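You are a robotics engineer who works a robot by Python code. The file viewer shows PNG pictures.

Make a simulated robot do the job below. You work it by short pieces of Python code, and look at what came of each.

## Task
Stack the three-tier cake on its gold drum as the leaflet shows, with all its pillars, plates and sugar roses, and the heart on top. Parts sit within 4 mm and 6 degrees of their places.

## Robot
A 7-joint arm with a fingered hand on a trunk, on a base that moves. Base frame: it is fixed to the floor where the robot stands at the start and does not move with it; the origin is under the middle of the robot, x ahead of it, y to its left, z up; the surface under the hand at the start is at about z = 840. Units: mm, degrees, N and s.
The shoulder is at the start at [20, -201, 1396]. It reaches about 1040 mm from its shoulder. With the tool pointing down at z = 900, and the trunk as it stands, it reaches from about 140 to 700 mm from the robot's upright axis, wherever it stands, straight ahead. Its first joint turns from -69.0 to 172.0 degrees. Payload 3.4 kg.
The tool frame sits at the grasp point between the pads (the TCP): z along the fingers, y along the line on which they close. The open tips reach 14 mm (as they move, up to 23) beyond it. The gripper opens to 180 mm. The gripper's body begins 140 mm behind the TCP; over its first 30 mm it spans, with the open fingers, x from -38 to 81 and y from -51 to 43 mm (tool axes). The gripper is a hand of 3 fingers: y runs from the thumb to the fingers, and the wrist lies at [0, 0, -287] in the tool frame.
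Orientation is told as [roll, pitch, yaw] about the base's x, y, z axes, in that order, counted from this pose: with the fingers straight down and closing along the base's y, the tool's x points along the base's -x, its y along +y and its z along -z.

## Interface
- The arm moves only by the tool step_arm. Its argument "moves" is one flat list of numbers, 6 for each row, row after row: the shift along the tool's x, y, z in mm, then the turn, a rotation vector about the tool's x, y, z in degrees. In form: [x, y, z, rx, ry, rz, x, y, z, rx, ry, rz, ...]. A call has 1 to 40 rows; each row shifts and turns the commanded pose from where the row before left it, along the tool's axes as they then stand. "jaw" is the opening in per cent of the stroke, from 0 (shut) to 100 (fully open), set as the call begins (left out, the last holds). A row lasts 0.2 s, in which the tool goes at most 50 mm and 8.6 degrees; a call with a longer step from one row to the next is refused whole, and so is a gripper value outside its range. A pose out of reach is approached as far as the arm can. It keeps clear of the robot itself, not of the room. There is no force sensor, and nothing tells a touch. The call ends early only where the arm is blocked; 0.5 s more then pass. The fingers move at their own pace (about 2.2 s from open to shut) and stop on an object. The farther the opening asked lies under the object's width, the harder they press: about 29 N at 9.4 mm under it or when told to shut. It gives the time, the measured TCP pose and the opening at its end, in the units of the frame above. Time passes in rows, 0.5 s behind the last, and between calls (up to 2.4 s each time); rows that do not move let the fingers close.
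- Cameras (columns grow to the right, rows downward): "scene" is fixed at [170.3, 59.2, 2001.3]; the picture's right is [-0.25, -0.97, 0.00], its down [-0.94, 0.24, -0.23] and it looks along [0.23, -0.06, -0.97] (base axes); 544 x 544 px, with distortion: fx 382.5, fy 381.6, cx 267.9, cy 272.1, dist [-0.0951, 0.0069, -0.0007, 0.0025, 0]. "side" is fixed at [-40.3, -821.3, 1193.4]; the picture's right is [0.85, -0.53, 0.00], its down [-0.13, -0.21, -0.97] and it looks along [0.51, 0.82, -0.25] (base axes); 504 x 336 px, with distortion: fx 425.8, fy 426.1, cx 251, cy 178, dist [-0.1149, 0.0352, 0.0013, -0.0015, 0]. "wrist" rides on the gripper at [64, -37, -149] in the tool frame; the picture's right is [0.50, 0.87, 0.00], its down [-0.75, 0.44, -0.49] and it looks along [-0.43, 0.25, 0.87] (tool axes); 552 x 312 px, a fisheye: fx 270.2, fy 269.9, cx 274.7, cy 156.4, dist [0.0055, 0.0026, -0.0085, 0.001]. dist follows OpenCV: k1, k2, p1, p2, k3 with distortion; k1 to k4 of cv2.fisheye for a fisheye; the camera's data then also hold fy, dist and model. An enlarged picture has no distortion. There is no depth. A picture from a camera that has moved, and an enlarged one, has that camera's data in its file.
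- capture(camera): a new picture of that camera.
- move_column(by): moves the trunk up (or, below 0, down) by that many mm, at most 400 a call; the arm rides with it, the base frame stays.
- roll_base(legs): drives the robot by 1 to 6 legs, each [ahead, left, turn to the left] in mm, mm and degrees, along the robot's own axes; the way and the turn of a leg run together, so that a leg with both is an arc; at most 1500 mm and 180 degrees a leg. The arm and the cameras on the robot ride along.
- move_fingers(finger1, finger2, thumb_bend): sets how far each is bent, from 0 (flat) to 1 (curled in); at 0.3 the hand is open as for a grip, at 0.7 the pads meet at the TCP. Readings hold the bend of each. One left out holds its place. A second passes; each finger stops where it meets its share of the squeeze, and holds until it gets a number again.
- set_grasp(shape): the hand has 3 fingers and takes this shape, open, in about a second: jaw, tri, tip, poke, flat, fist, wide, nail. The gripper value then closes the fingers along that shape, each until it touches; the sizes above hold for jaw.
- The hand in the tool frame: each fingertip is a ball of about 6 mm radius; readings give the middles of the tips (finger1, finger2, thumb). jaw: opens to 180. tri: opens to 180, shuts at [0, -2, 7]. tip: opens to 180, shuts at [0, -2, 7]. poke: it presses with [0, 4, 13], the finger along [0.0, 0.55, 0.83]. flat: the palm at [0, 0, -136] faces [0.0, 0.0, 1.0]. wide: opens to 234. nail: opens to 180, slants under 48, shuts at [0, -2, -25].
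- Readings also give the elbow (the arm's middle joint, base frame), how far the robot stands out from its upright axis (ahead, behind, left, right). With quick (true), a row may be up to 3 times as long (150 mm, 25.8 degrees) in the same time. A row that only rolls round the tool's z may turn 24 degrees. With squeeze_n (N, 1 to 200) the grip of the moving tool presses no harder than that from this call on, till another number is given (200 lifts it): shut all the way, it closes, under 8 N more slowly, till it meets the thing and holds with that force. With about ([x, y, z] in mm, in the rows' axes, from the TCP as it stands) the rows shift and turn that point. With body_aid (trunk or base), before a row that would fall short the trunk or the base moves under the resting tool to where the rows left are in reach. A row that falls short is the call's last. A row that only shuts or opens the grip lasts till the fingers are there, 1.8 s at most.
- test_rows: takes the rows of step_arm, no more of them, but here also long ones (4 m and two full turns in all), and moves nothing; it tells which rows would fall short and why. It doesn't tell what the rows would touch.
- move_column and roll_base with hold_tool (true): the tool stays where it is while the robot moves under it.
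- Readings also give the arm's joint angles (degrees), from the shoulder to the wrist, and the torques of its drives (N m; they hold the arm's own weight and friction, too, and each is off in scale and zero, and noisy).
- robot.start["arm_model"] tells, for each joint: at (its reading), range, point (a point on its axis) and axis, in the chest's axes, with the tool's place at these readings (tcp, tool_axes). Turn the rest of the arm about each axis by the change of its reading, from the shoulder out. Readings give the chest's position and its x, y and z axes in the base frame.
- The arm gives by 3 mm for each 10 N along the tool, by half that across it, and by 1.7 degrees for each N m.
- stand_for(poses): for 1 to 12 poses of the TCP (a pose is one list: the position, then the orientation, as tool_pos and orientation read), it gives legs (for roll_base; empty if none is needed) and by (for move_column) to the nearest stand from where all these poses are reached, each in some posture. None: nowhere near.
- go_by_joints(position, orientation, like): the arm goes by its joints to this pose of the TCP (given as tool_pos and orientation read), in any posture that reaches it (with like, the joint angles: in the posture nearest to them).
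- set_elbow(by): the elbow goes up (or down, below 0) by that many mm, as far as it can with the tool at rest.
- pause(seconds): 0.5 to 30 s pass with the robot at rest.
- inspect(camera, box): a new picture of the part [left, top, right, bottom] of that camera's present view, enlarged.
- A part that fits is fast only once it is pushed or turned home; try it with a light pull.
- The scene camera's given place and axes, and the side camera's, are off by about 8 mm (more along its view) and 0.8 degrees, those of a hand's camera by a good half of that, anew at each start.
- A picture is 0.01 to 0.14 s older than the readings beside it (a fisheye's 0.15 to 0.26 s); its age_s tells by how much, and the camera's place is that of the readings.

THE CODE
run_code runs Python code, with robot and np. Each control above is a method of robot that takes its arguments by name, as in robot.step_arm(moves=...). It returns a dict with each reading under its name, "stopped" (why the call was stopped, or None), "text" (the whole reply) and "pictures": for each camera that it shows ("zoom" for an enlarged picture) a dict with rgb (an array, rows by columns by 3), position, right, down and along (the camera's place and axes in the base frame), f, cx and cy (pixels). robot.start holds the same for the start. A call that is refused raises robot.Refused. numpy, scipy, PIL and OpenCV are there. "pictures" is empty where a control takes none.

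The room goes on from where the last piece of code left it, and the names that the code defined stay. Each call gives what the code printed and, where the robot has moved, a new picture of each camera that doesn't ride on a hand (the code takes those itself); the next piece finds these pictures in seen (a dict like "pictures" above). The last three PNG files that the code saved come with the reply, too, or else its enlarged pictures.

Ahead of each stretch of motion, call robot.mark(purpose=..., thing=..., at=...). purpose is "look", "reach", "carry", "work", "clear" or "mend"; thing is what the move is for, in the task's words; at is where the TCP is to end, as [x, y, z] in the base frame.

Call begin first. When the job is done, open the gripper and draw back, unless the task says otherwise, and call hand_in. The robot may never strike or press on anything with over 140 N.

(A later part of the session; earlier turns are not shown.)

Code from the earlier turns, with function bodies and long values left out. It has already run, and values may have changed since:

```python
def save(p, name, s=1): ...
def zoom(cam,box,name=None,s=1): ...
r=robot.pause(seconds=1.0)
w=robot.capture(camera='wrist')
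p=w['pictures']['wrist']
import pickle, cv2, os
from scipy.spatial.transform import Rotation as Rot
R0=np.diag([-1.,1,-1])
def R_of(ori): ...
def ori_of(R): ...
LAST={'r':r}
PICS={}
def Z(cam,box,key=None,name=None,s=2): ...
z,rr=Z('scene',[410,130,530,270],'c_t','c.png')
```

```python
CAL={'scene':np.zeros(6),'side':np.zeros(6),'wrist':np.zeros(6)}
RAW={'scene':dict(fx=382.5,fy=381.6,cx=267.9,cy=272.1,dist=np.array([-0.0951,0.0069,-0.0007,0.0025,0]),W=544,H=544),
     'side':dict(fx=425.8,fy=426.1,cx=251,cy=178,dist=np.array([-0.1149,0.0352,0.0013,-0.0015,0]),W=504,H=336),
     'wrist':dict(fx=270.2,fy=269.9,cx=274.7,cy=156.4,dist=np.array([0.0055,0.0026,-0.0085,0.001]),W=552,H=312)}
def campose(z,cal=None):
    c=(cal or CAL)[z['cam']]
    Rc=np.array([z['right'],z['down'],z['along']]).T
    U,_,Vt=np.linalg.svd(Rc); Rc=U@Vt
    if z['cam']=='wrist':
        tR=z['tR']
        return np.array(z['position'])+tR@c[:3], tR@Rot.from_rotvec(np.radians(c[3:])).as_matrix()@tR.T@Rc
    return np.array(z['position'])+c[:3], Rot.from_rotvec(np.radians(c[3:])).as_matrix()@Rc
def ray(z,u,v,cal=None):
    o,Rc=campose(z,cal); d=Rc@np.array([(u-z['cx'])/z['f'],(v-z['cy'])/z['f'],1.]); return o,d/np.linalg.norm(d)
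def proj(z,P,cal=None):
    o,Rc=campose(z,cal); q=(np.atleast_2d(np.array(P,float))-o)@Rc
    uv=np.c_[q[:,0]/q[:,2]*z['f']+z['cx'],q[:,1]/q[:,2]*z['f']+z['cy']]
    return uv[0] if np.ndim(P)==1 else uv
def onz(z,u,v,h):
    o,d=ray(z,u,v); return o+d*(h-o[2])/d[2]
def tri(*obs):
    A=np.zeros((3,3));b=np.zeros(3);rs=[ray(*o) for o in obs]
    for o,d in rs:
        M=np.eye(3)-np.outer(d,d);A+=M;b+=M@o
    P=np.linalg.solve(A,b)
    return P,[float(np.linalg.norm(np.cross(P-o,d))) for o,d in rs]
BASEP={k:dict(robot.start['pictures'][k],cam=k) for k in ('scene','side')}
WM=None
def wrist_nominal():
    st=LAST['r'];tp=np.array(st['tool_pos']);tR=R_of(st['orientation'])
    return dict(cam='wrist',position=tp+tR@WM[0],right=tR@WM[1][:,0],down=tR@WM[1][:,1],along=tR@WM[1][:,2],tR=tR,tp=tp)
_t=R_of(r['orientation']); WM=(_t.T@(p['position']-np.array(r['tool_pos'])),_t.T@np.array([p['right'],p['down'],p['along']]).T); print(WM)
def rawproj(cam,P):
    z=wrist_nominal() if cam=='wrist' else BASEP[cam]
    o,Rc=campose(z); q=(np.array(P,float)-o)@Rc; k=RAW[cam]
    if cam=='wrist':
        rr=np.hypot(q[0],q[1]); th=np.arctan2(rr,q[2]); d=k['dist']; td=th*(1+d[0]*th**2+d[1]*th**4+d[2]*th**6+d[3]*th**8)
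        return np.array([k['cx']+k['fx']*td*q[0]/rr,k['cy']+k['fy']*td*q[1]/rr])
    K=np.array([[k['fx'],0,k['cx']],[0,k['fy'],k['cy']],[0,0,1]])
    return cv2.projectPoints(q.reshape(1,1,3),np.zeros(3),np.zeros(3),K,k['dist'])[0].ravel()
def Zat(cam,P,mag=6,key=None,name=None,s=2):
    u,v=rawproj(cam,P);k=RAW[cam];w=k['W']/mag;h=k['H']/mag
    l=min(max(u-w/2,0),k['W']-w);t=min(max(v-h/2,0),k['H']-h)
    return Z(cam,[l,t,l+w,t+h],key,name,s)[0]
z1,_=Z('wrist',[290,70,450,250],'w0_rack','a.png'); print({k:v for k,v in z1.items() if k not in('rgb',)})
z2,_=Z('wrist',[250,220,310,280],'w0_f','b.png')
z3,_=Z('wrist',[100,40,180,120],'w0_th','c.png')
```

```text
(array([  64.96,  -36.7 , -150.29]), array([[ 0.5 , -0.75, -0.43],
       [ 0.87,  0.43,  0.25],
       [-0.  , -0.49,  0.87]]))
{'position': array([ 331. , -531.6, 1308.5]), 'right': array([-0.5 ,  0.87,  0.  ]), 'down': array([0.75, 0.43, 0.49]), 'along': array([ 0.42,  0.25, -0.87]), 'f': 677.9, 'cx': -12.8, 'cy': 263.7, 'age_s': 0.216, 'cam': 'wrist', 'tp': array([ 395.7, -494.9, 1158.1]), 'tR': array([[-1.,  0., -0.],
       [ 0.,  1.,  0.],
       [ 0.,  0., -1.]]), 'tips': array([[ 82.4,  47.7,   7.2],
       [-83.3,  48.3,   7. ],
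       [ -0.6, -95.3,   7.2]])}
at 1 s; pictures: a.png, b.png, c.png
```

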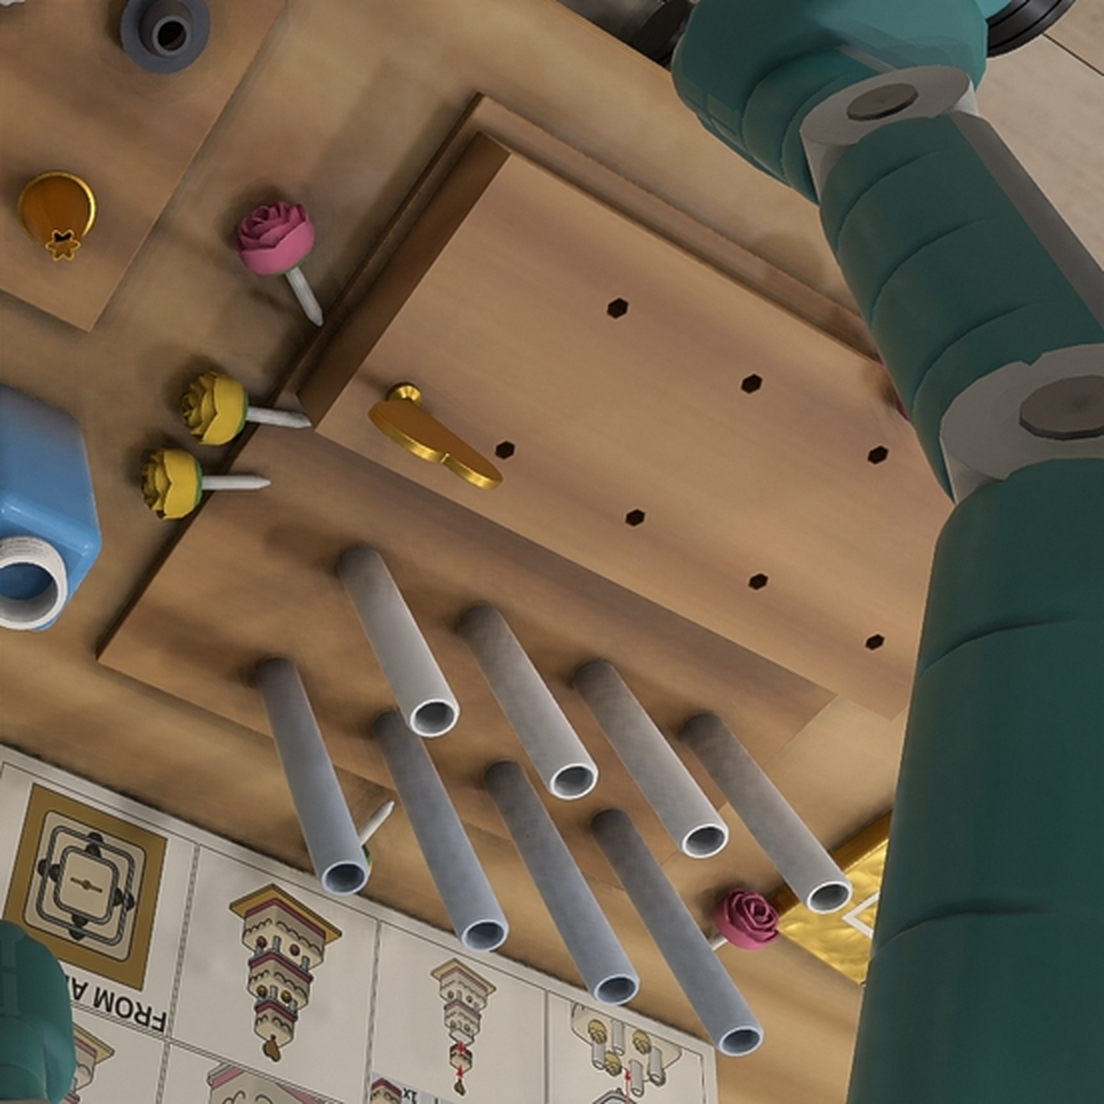

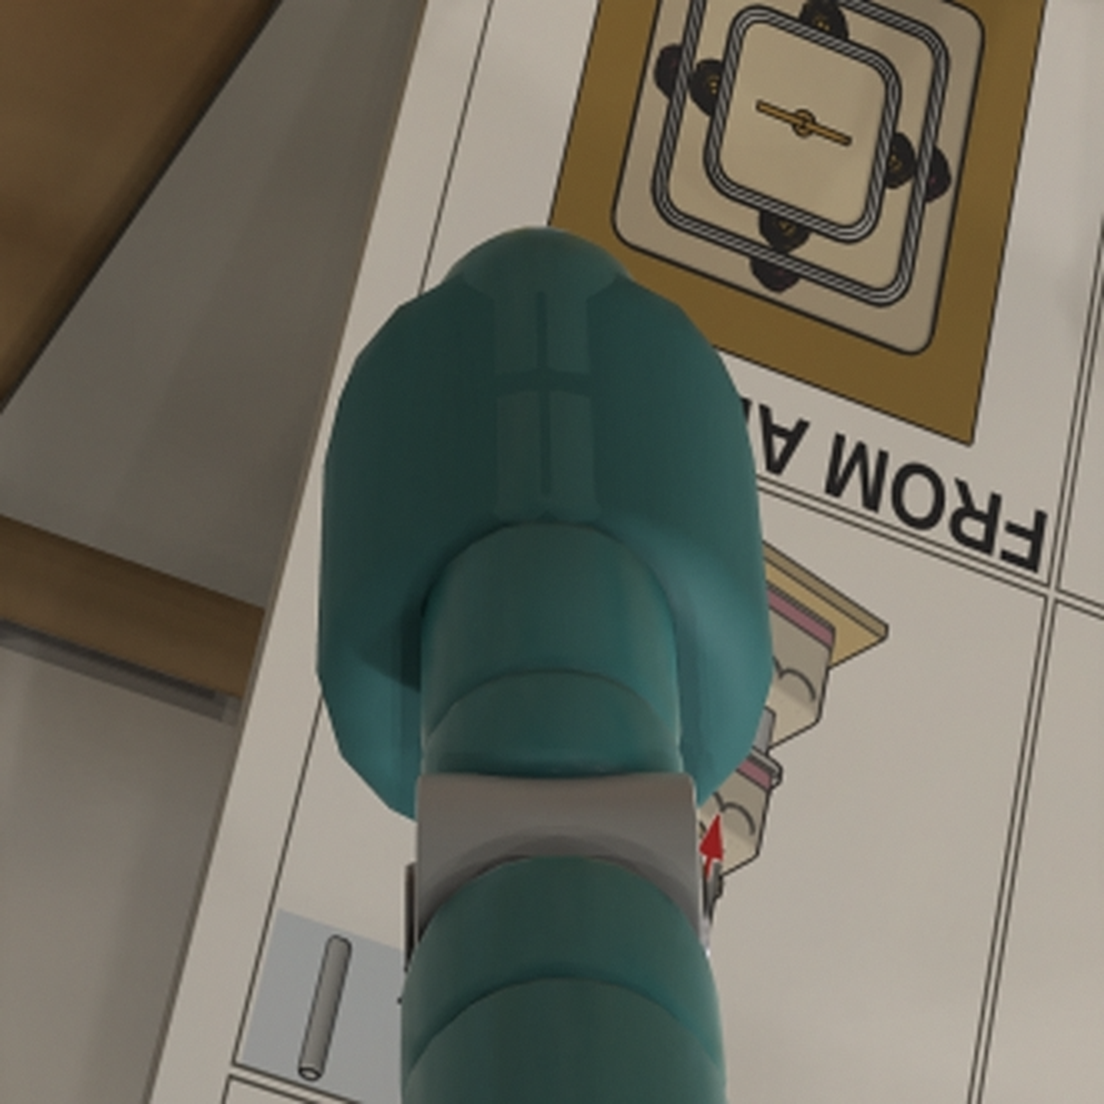

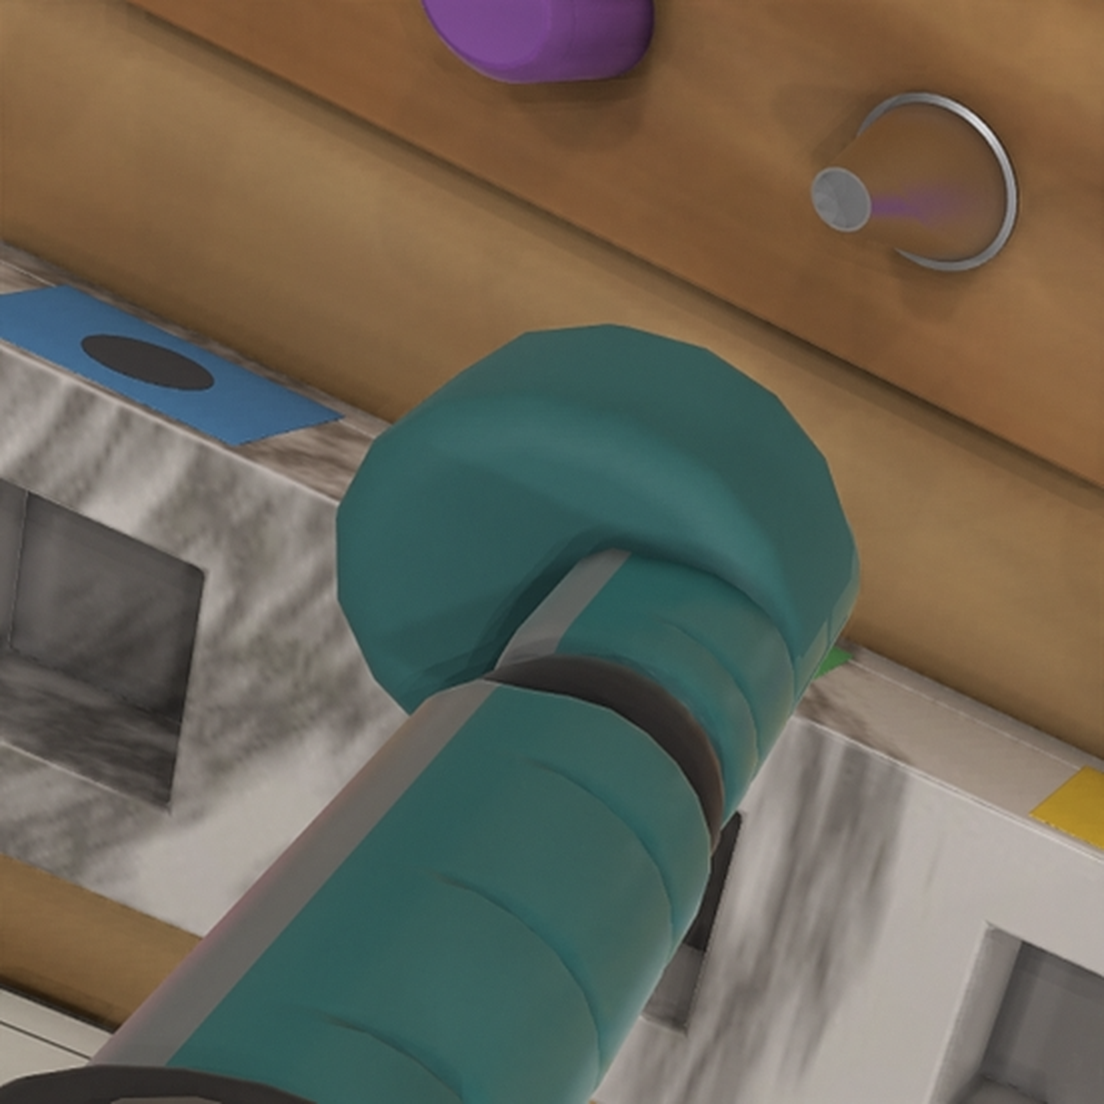

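```python
Z('scene',[255,195,345,285],'c_pil','a.png')
Z('scene',[265,230,385,315],'c_blk','b.png')
Z('side',[195,155,385,295],'s_rack','c.png')
```

```text
at 1 s; pictures: a.png, b.png, c.png
```

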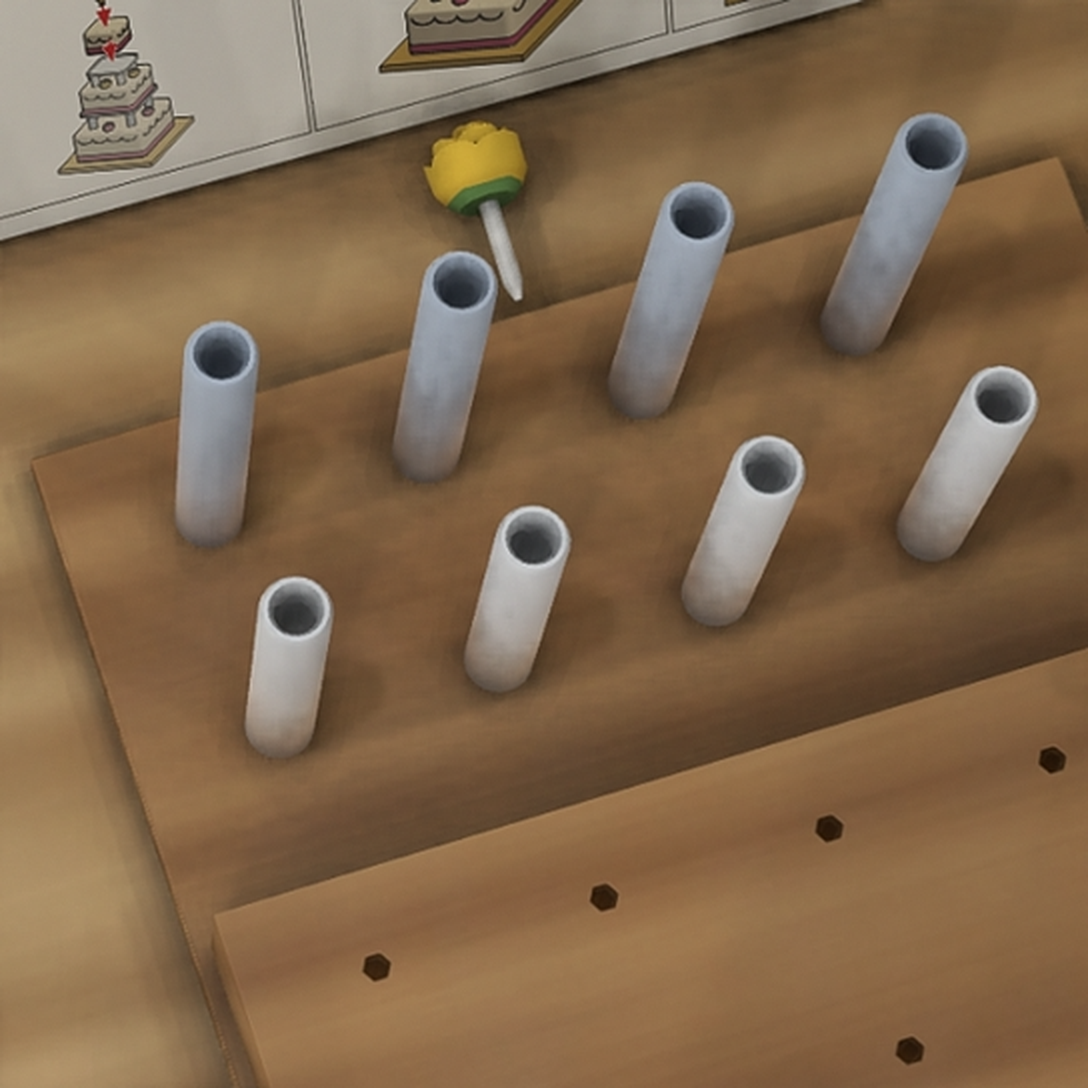

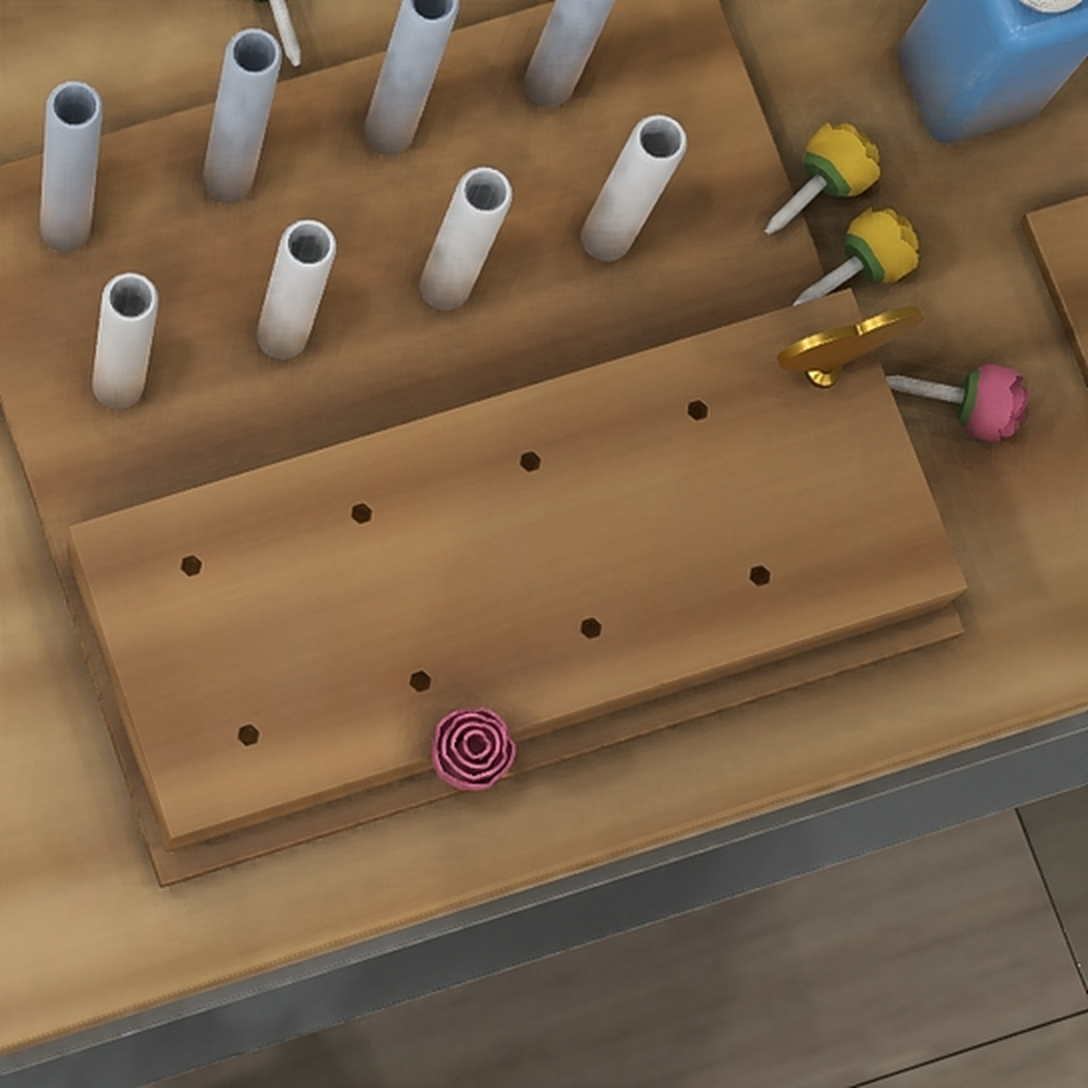

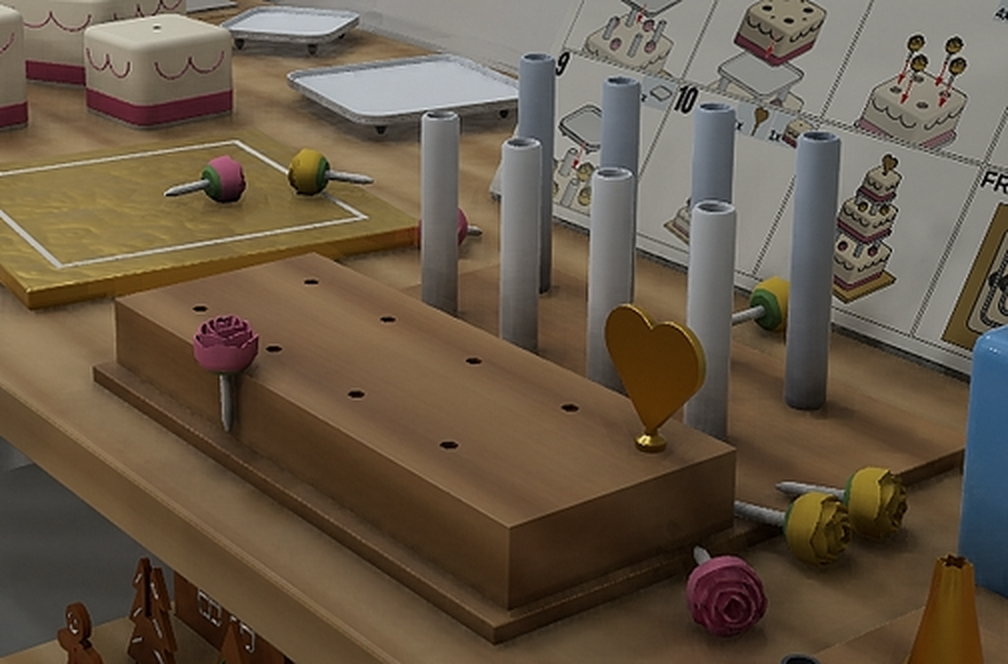

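```python
from scipy.optimize import least_squares
from scipy import ndimage as ndi
def h2(U,V,s=2): return ((U+0.5)/s-0.5,(V+0.5)/s-0.5)
def darkblob(z,u,v,rad=12,frac=0.5):
    g=z['rgb'].astype(float).mean(2)
    x0=int(max(0,u-rad));y0=int(max(0,v-rad));sub=g[y0:int(v+rad+1),x0:int(u+rad+1)]
    lo=ndi.uniform_filter(sub,2).min();hi=np.percentile(sub,75)
    m=sub<lo+frac*(hi-lo)
    lab,n=ndi.label(m)
    if n==0: return u,v
    cs=ndi.center_of_mass(m,lab,range(1,n+1)); ar=ndi.sum(m,lab,range(1,n+1))
    sc=[np.hypot(c[1]+x0-u,c[0]+y0-v)/np.sqrt(a) for c,a in zip(cs,ar)]
    k=int(np.argmin(sc))+1
    mm=ndi.binary_dilation(ndi.binary_fill_holes(lab==k),iterations=2)
    mid=lo+frac*(hi-lo); wv=np.clip((mid-sub)/(0.6*(hi-lo))+0.5,0,1)*mm
    c=ndi.center_of_mass(wv); return c[1]+x0,c[0]+y0
OBS=[]  # (point name, pic key, u, v, sigma px)
def ob(name,key,U,V,blob=0,sig=0.7,s=2):
    u,v=h2(U,V,s)
    if blob: u,v=darkblob(PICS[key],u,v,blob); sig=0.4
    global OBS
    OBS=[o for o in OBS if not(o[0]==name and o[1]==key)]
    OBS.append((name,key,u,v,sig))
# block holes: f0..f3 front row (left to right), b0..b3 back row
for n,(U,V) in zip(['hb0','hb1','hb2','hb3','hf0','hf1','hf2','hf3'],[(191,566),(361,513),(530,461),(697,410),(248,735),(420,681),(590,628),(759,575)]): ob(n,'c_blk',U,V,12)
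for n,(U,V) in zip(['hb0','hb1','hb2','hb3','hf0','hf1','hf2','hf3'],[(311,282),(388,319),(473,361),(570,408),(200,309),(274,349),(356,394),(449,445)]): ob(n,'s_rack',U,V,8)
for n,(U,V) in zip(['hb0','hb1','hb2','hb3','hf1','hf2','hf3'],[(875,642),(758,581),(635,517),(505,450),(878,454),(751,383),(617,308)]): ob(n,'w0_rack',U,V,10)
PN=['B0','B1','B2','B3','W0','W1','W2','W3']
for n,(U,V) in zip(PN,[(221.5,355),(460,285),(698,215.5),(932,147),(296,609.5),(534,539.5),(769.5,470),(1003,400.5)]): ob(n,'c_pil',U,V,sig=1)
for n,(U,V) in zip(PN,[(536.5,57.5),(621,81),(714.5,107),(818.5,136),(440.5,116),(521.5,143),(612.5,173),(713,207)]): ob(n,'s_rack',U,V)
for n,(U,V) in zip(PN,[(740,1039.5),(616,988.5),(484,934),(344.5,876.5),(828,896),(704,839),(573,779.5),(434,717)]): ob(n,'w0_rack',U,V)
ob('blkFR','c_blk',966,589);ob('blkFR','s_rack',510,526);ob('blkFR','w0_rack',510,151)
ob('blkBR','c_blk',851,289);ob('blkBR','s_rack',735,449);ob('blkBR','w0_rack',313,428)
ob('blkFL','c_blk',172,838);ob('blkFL','s_rack',115,298)
ob('blkBL','c_blk',71,526);ob('blkBL','s_rack',314,252)
ob('trayFR','c_blk',963,631);ob('trayFR','s_rack',495,627);ob('trayFR','w0_rack',483,95)
ob('trayFL','c_blk',162,885);ob('trayFL','s_rack',94,367)
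ob('trayBR','c_pil',1058,157);ob('trayBR','w0_rack',98,659)
names=sorted(set(o[0] for o in OBS))
for n in names:
    os_=[(PICS[o[1]],o[2],o[3]) for o in OBS if o[0]==n]
    P,e=tri(*os_); print(n,P,np.round(e,1))
Z('scene',[160,235,260,335],'c_drum','a.png')
Z('side',[155,170,295,230],'s_drum','b.png')
Z('side',[112,135,252,200],'s_tiers','c.png')
```

```text
B0 [553.11 -60.73 961.79] [ 8.9 11.7  8.6]
B1 [ 555.89 -121.6   961.98] [ 9.2 11.7  8.5]
B2 [ 558.46 -182.8   962.3 ] [ 9.5 11.7  8.6]
B3 [ 561.1  -243.58  962.53] [10.  11.6  8.7]
W0 [492.59 -63.76 941.35] [ 8.7 11.4  8.4]
W1 [ 495.03 -124.83  941.68] [ 8.9 11.3  8.6]
W2 [ 497.61 -185.8   942.14] [ 9.4 11.4  8.6]
W3 [ 500.14 -246.53  942.63] [ 9.6 11.   8.5]
blkBL [440.99 -27.73 878.33] [8.7 8.7]
blkBR [ 452.7  -314.68  873.49] [10.2 10.6  9.3]
blkFL [330.16 -32.55 877.58] [8.2 8.2]
blkFR [ 342.16 -319.78  873.72] [10.  10.1  9. ]
hb0 [416.65 -66.85 872.43] [ 8.7 11.   8.7]
hb1 [ 419.5  -127.91  872.58] [ 8.9 11.   8.7]
hb2 [ 422.31 -188.86  872.91] [ 9.2 10.8  8.8]
hb3 [ 425.06 -249.82  873.24] [ 9.5 10.6  8.8]
hf0 [356.93 -66.02 877.62] [7.9 7.9]
hf1 [ 358.58 -130.88  872.7 ] [ 8.5 10.4  8.5]
hf2 [ 361.43 -191.86  872.91] [ 8.7 10.2  8.5]
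hf3 [ 364.21 -252.75  873.38] [ 9.1 10.   8.6]
trayBR [ 601.06 -309.78  813.67] [1.6 1.6]
trayFL [320.37 -27.79 843.9 ] [8.4 8.4]
trayFR [ 332.99 -324.85  840.37] [9.8 9.7 9. ]
at 1 s; pictures: a.png, b.png, c.png
```

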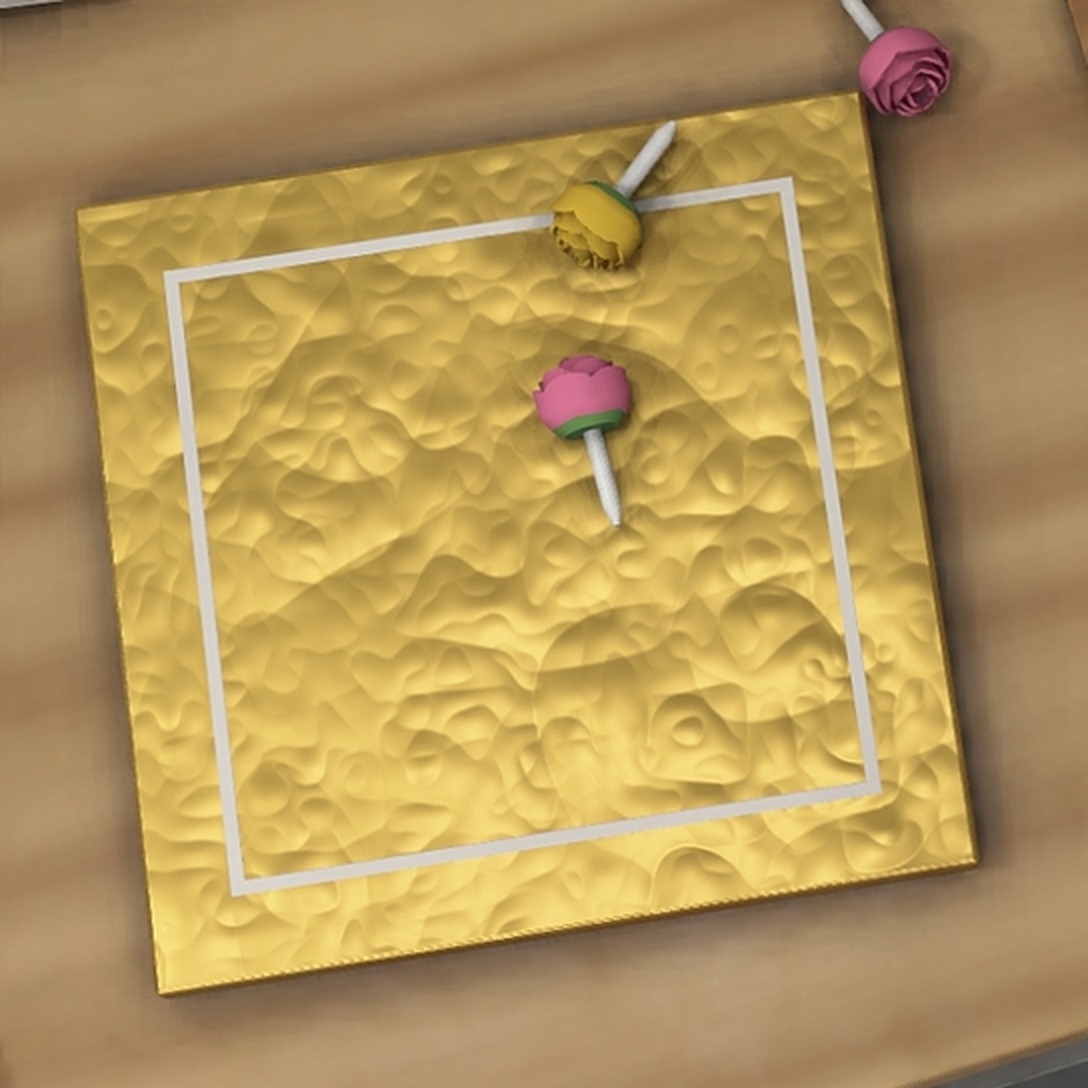

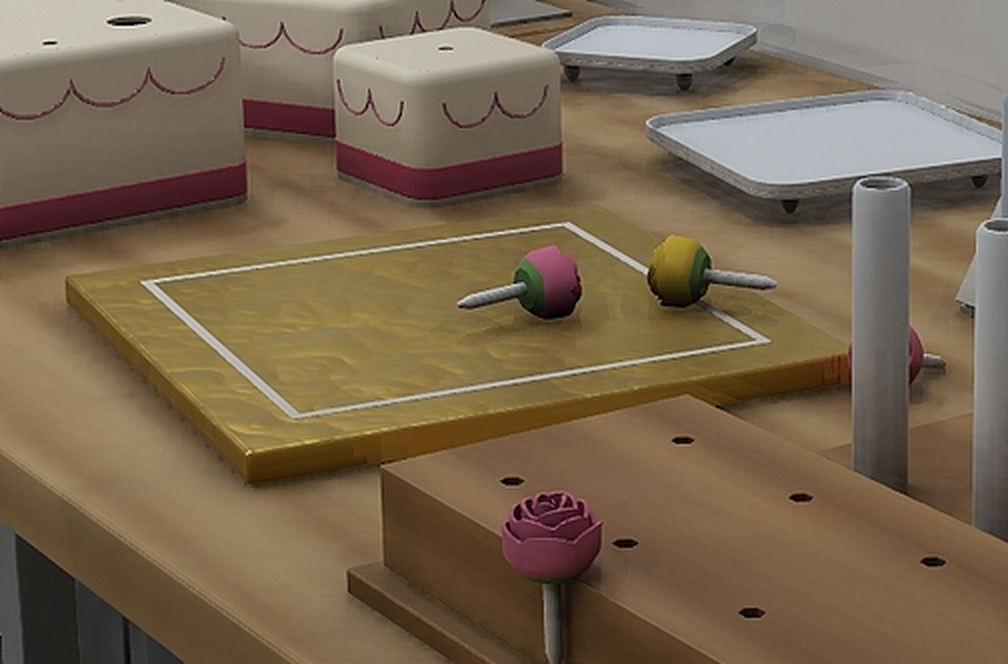

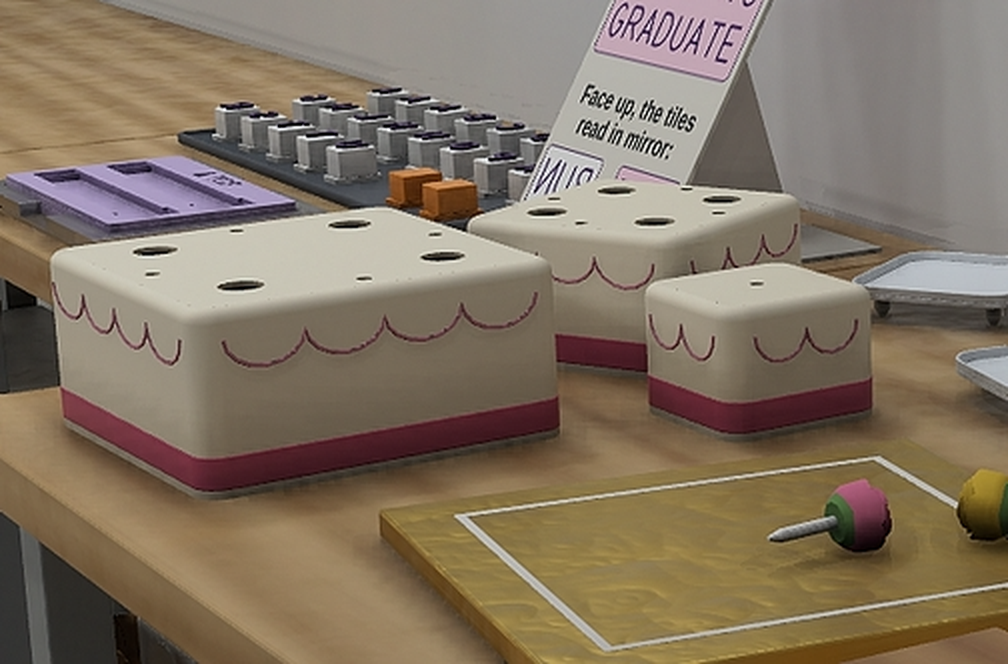

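```python
Z('scene',[62,280,155,373],'c_big','a.png')
Z('scene',[46,228,150,305],'c_mid','b.png')
Z('scene',[60,180,185,250],'c_plates','c.png')
```

```text
at 1 s; pictures: a.png, b.png, c.png
```

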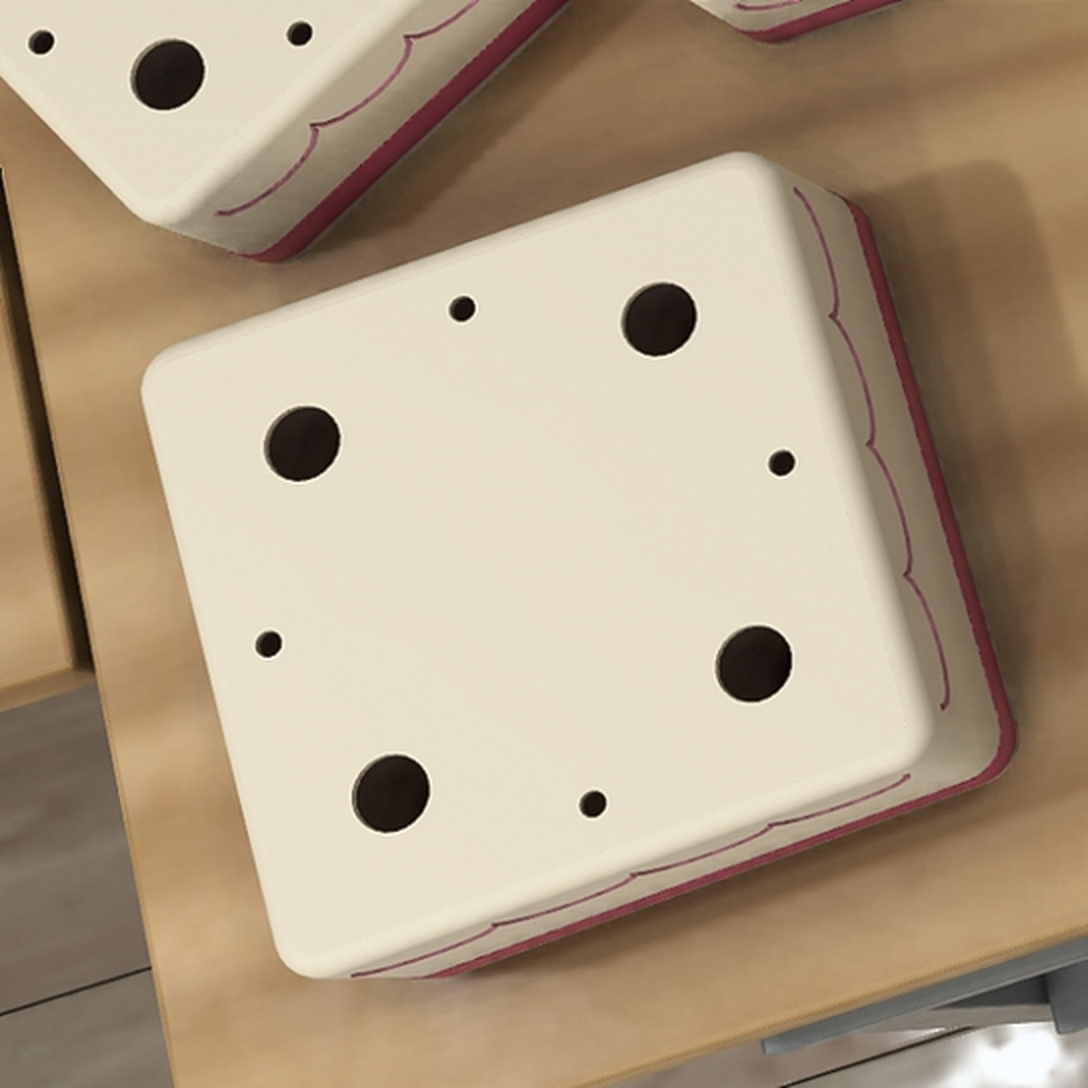

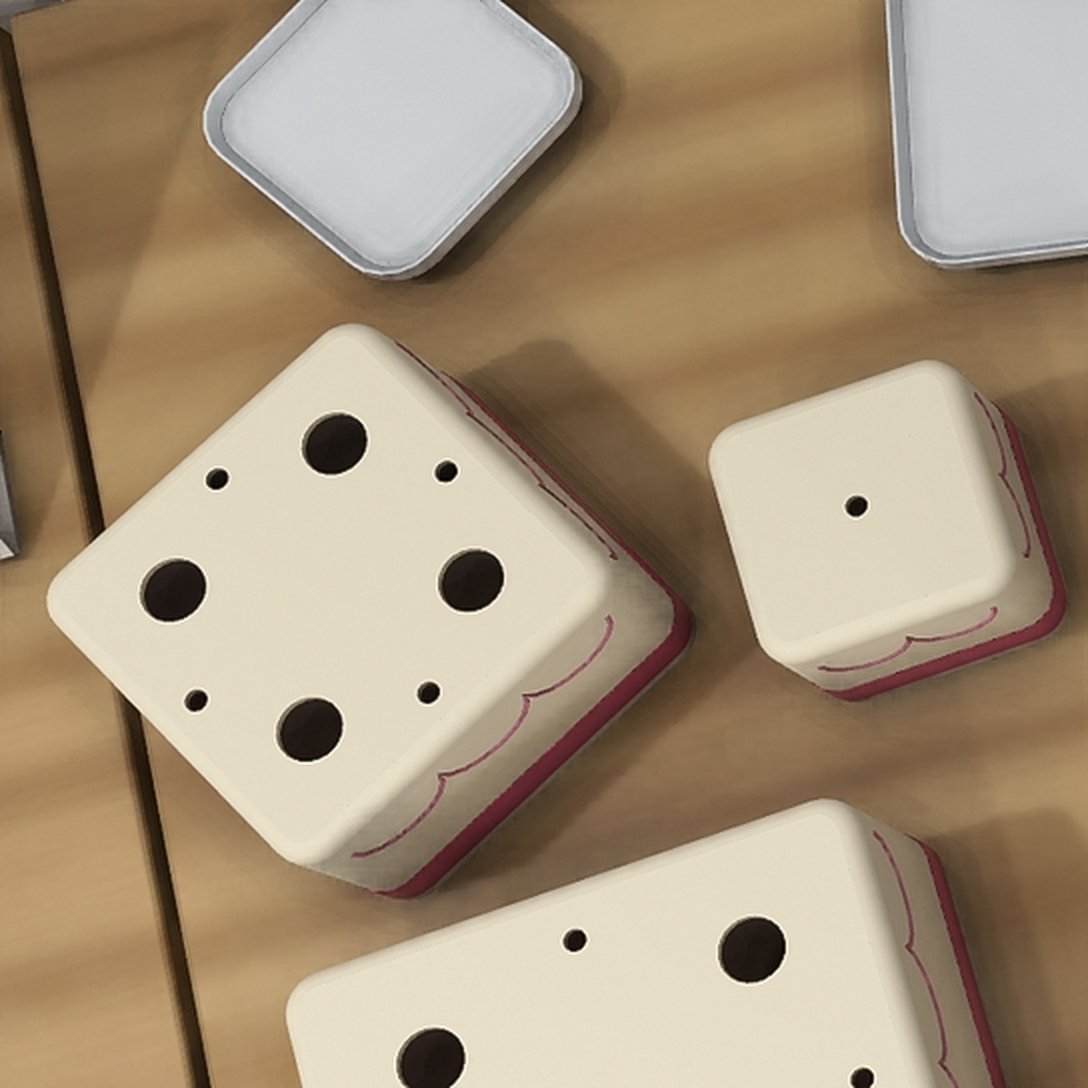

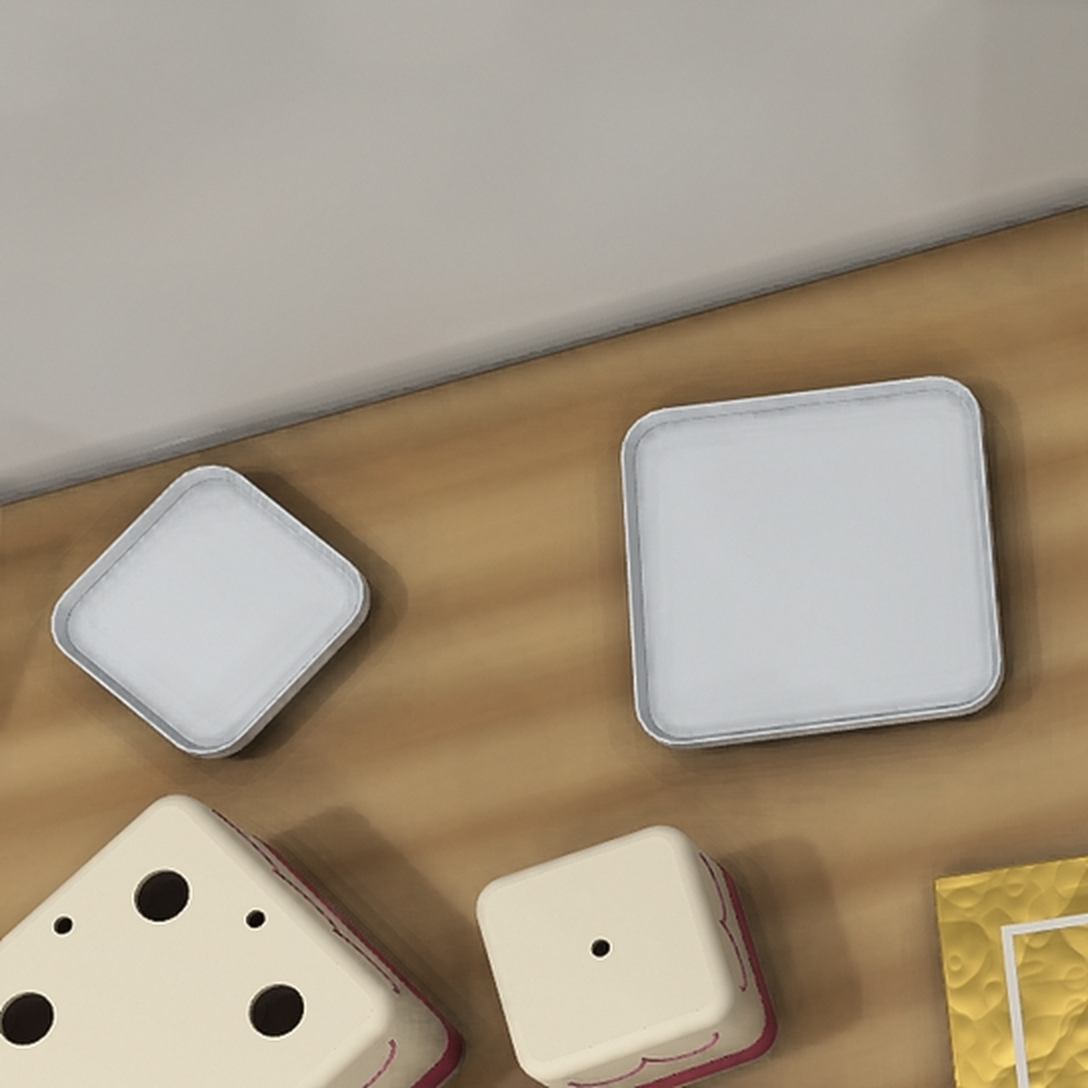

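```python
Z('wrist',[470,170,550,290],'w0_far','a.png')
Z('wrist',[390,45,470,160],'w0_f1','b.png')
Z('side',[310,0,504,130],'s_hand','c.png')
```

```text
at 1 s; pictures: a.png, b.png, c.png
```

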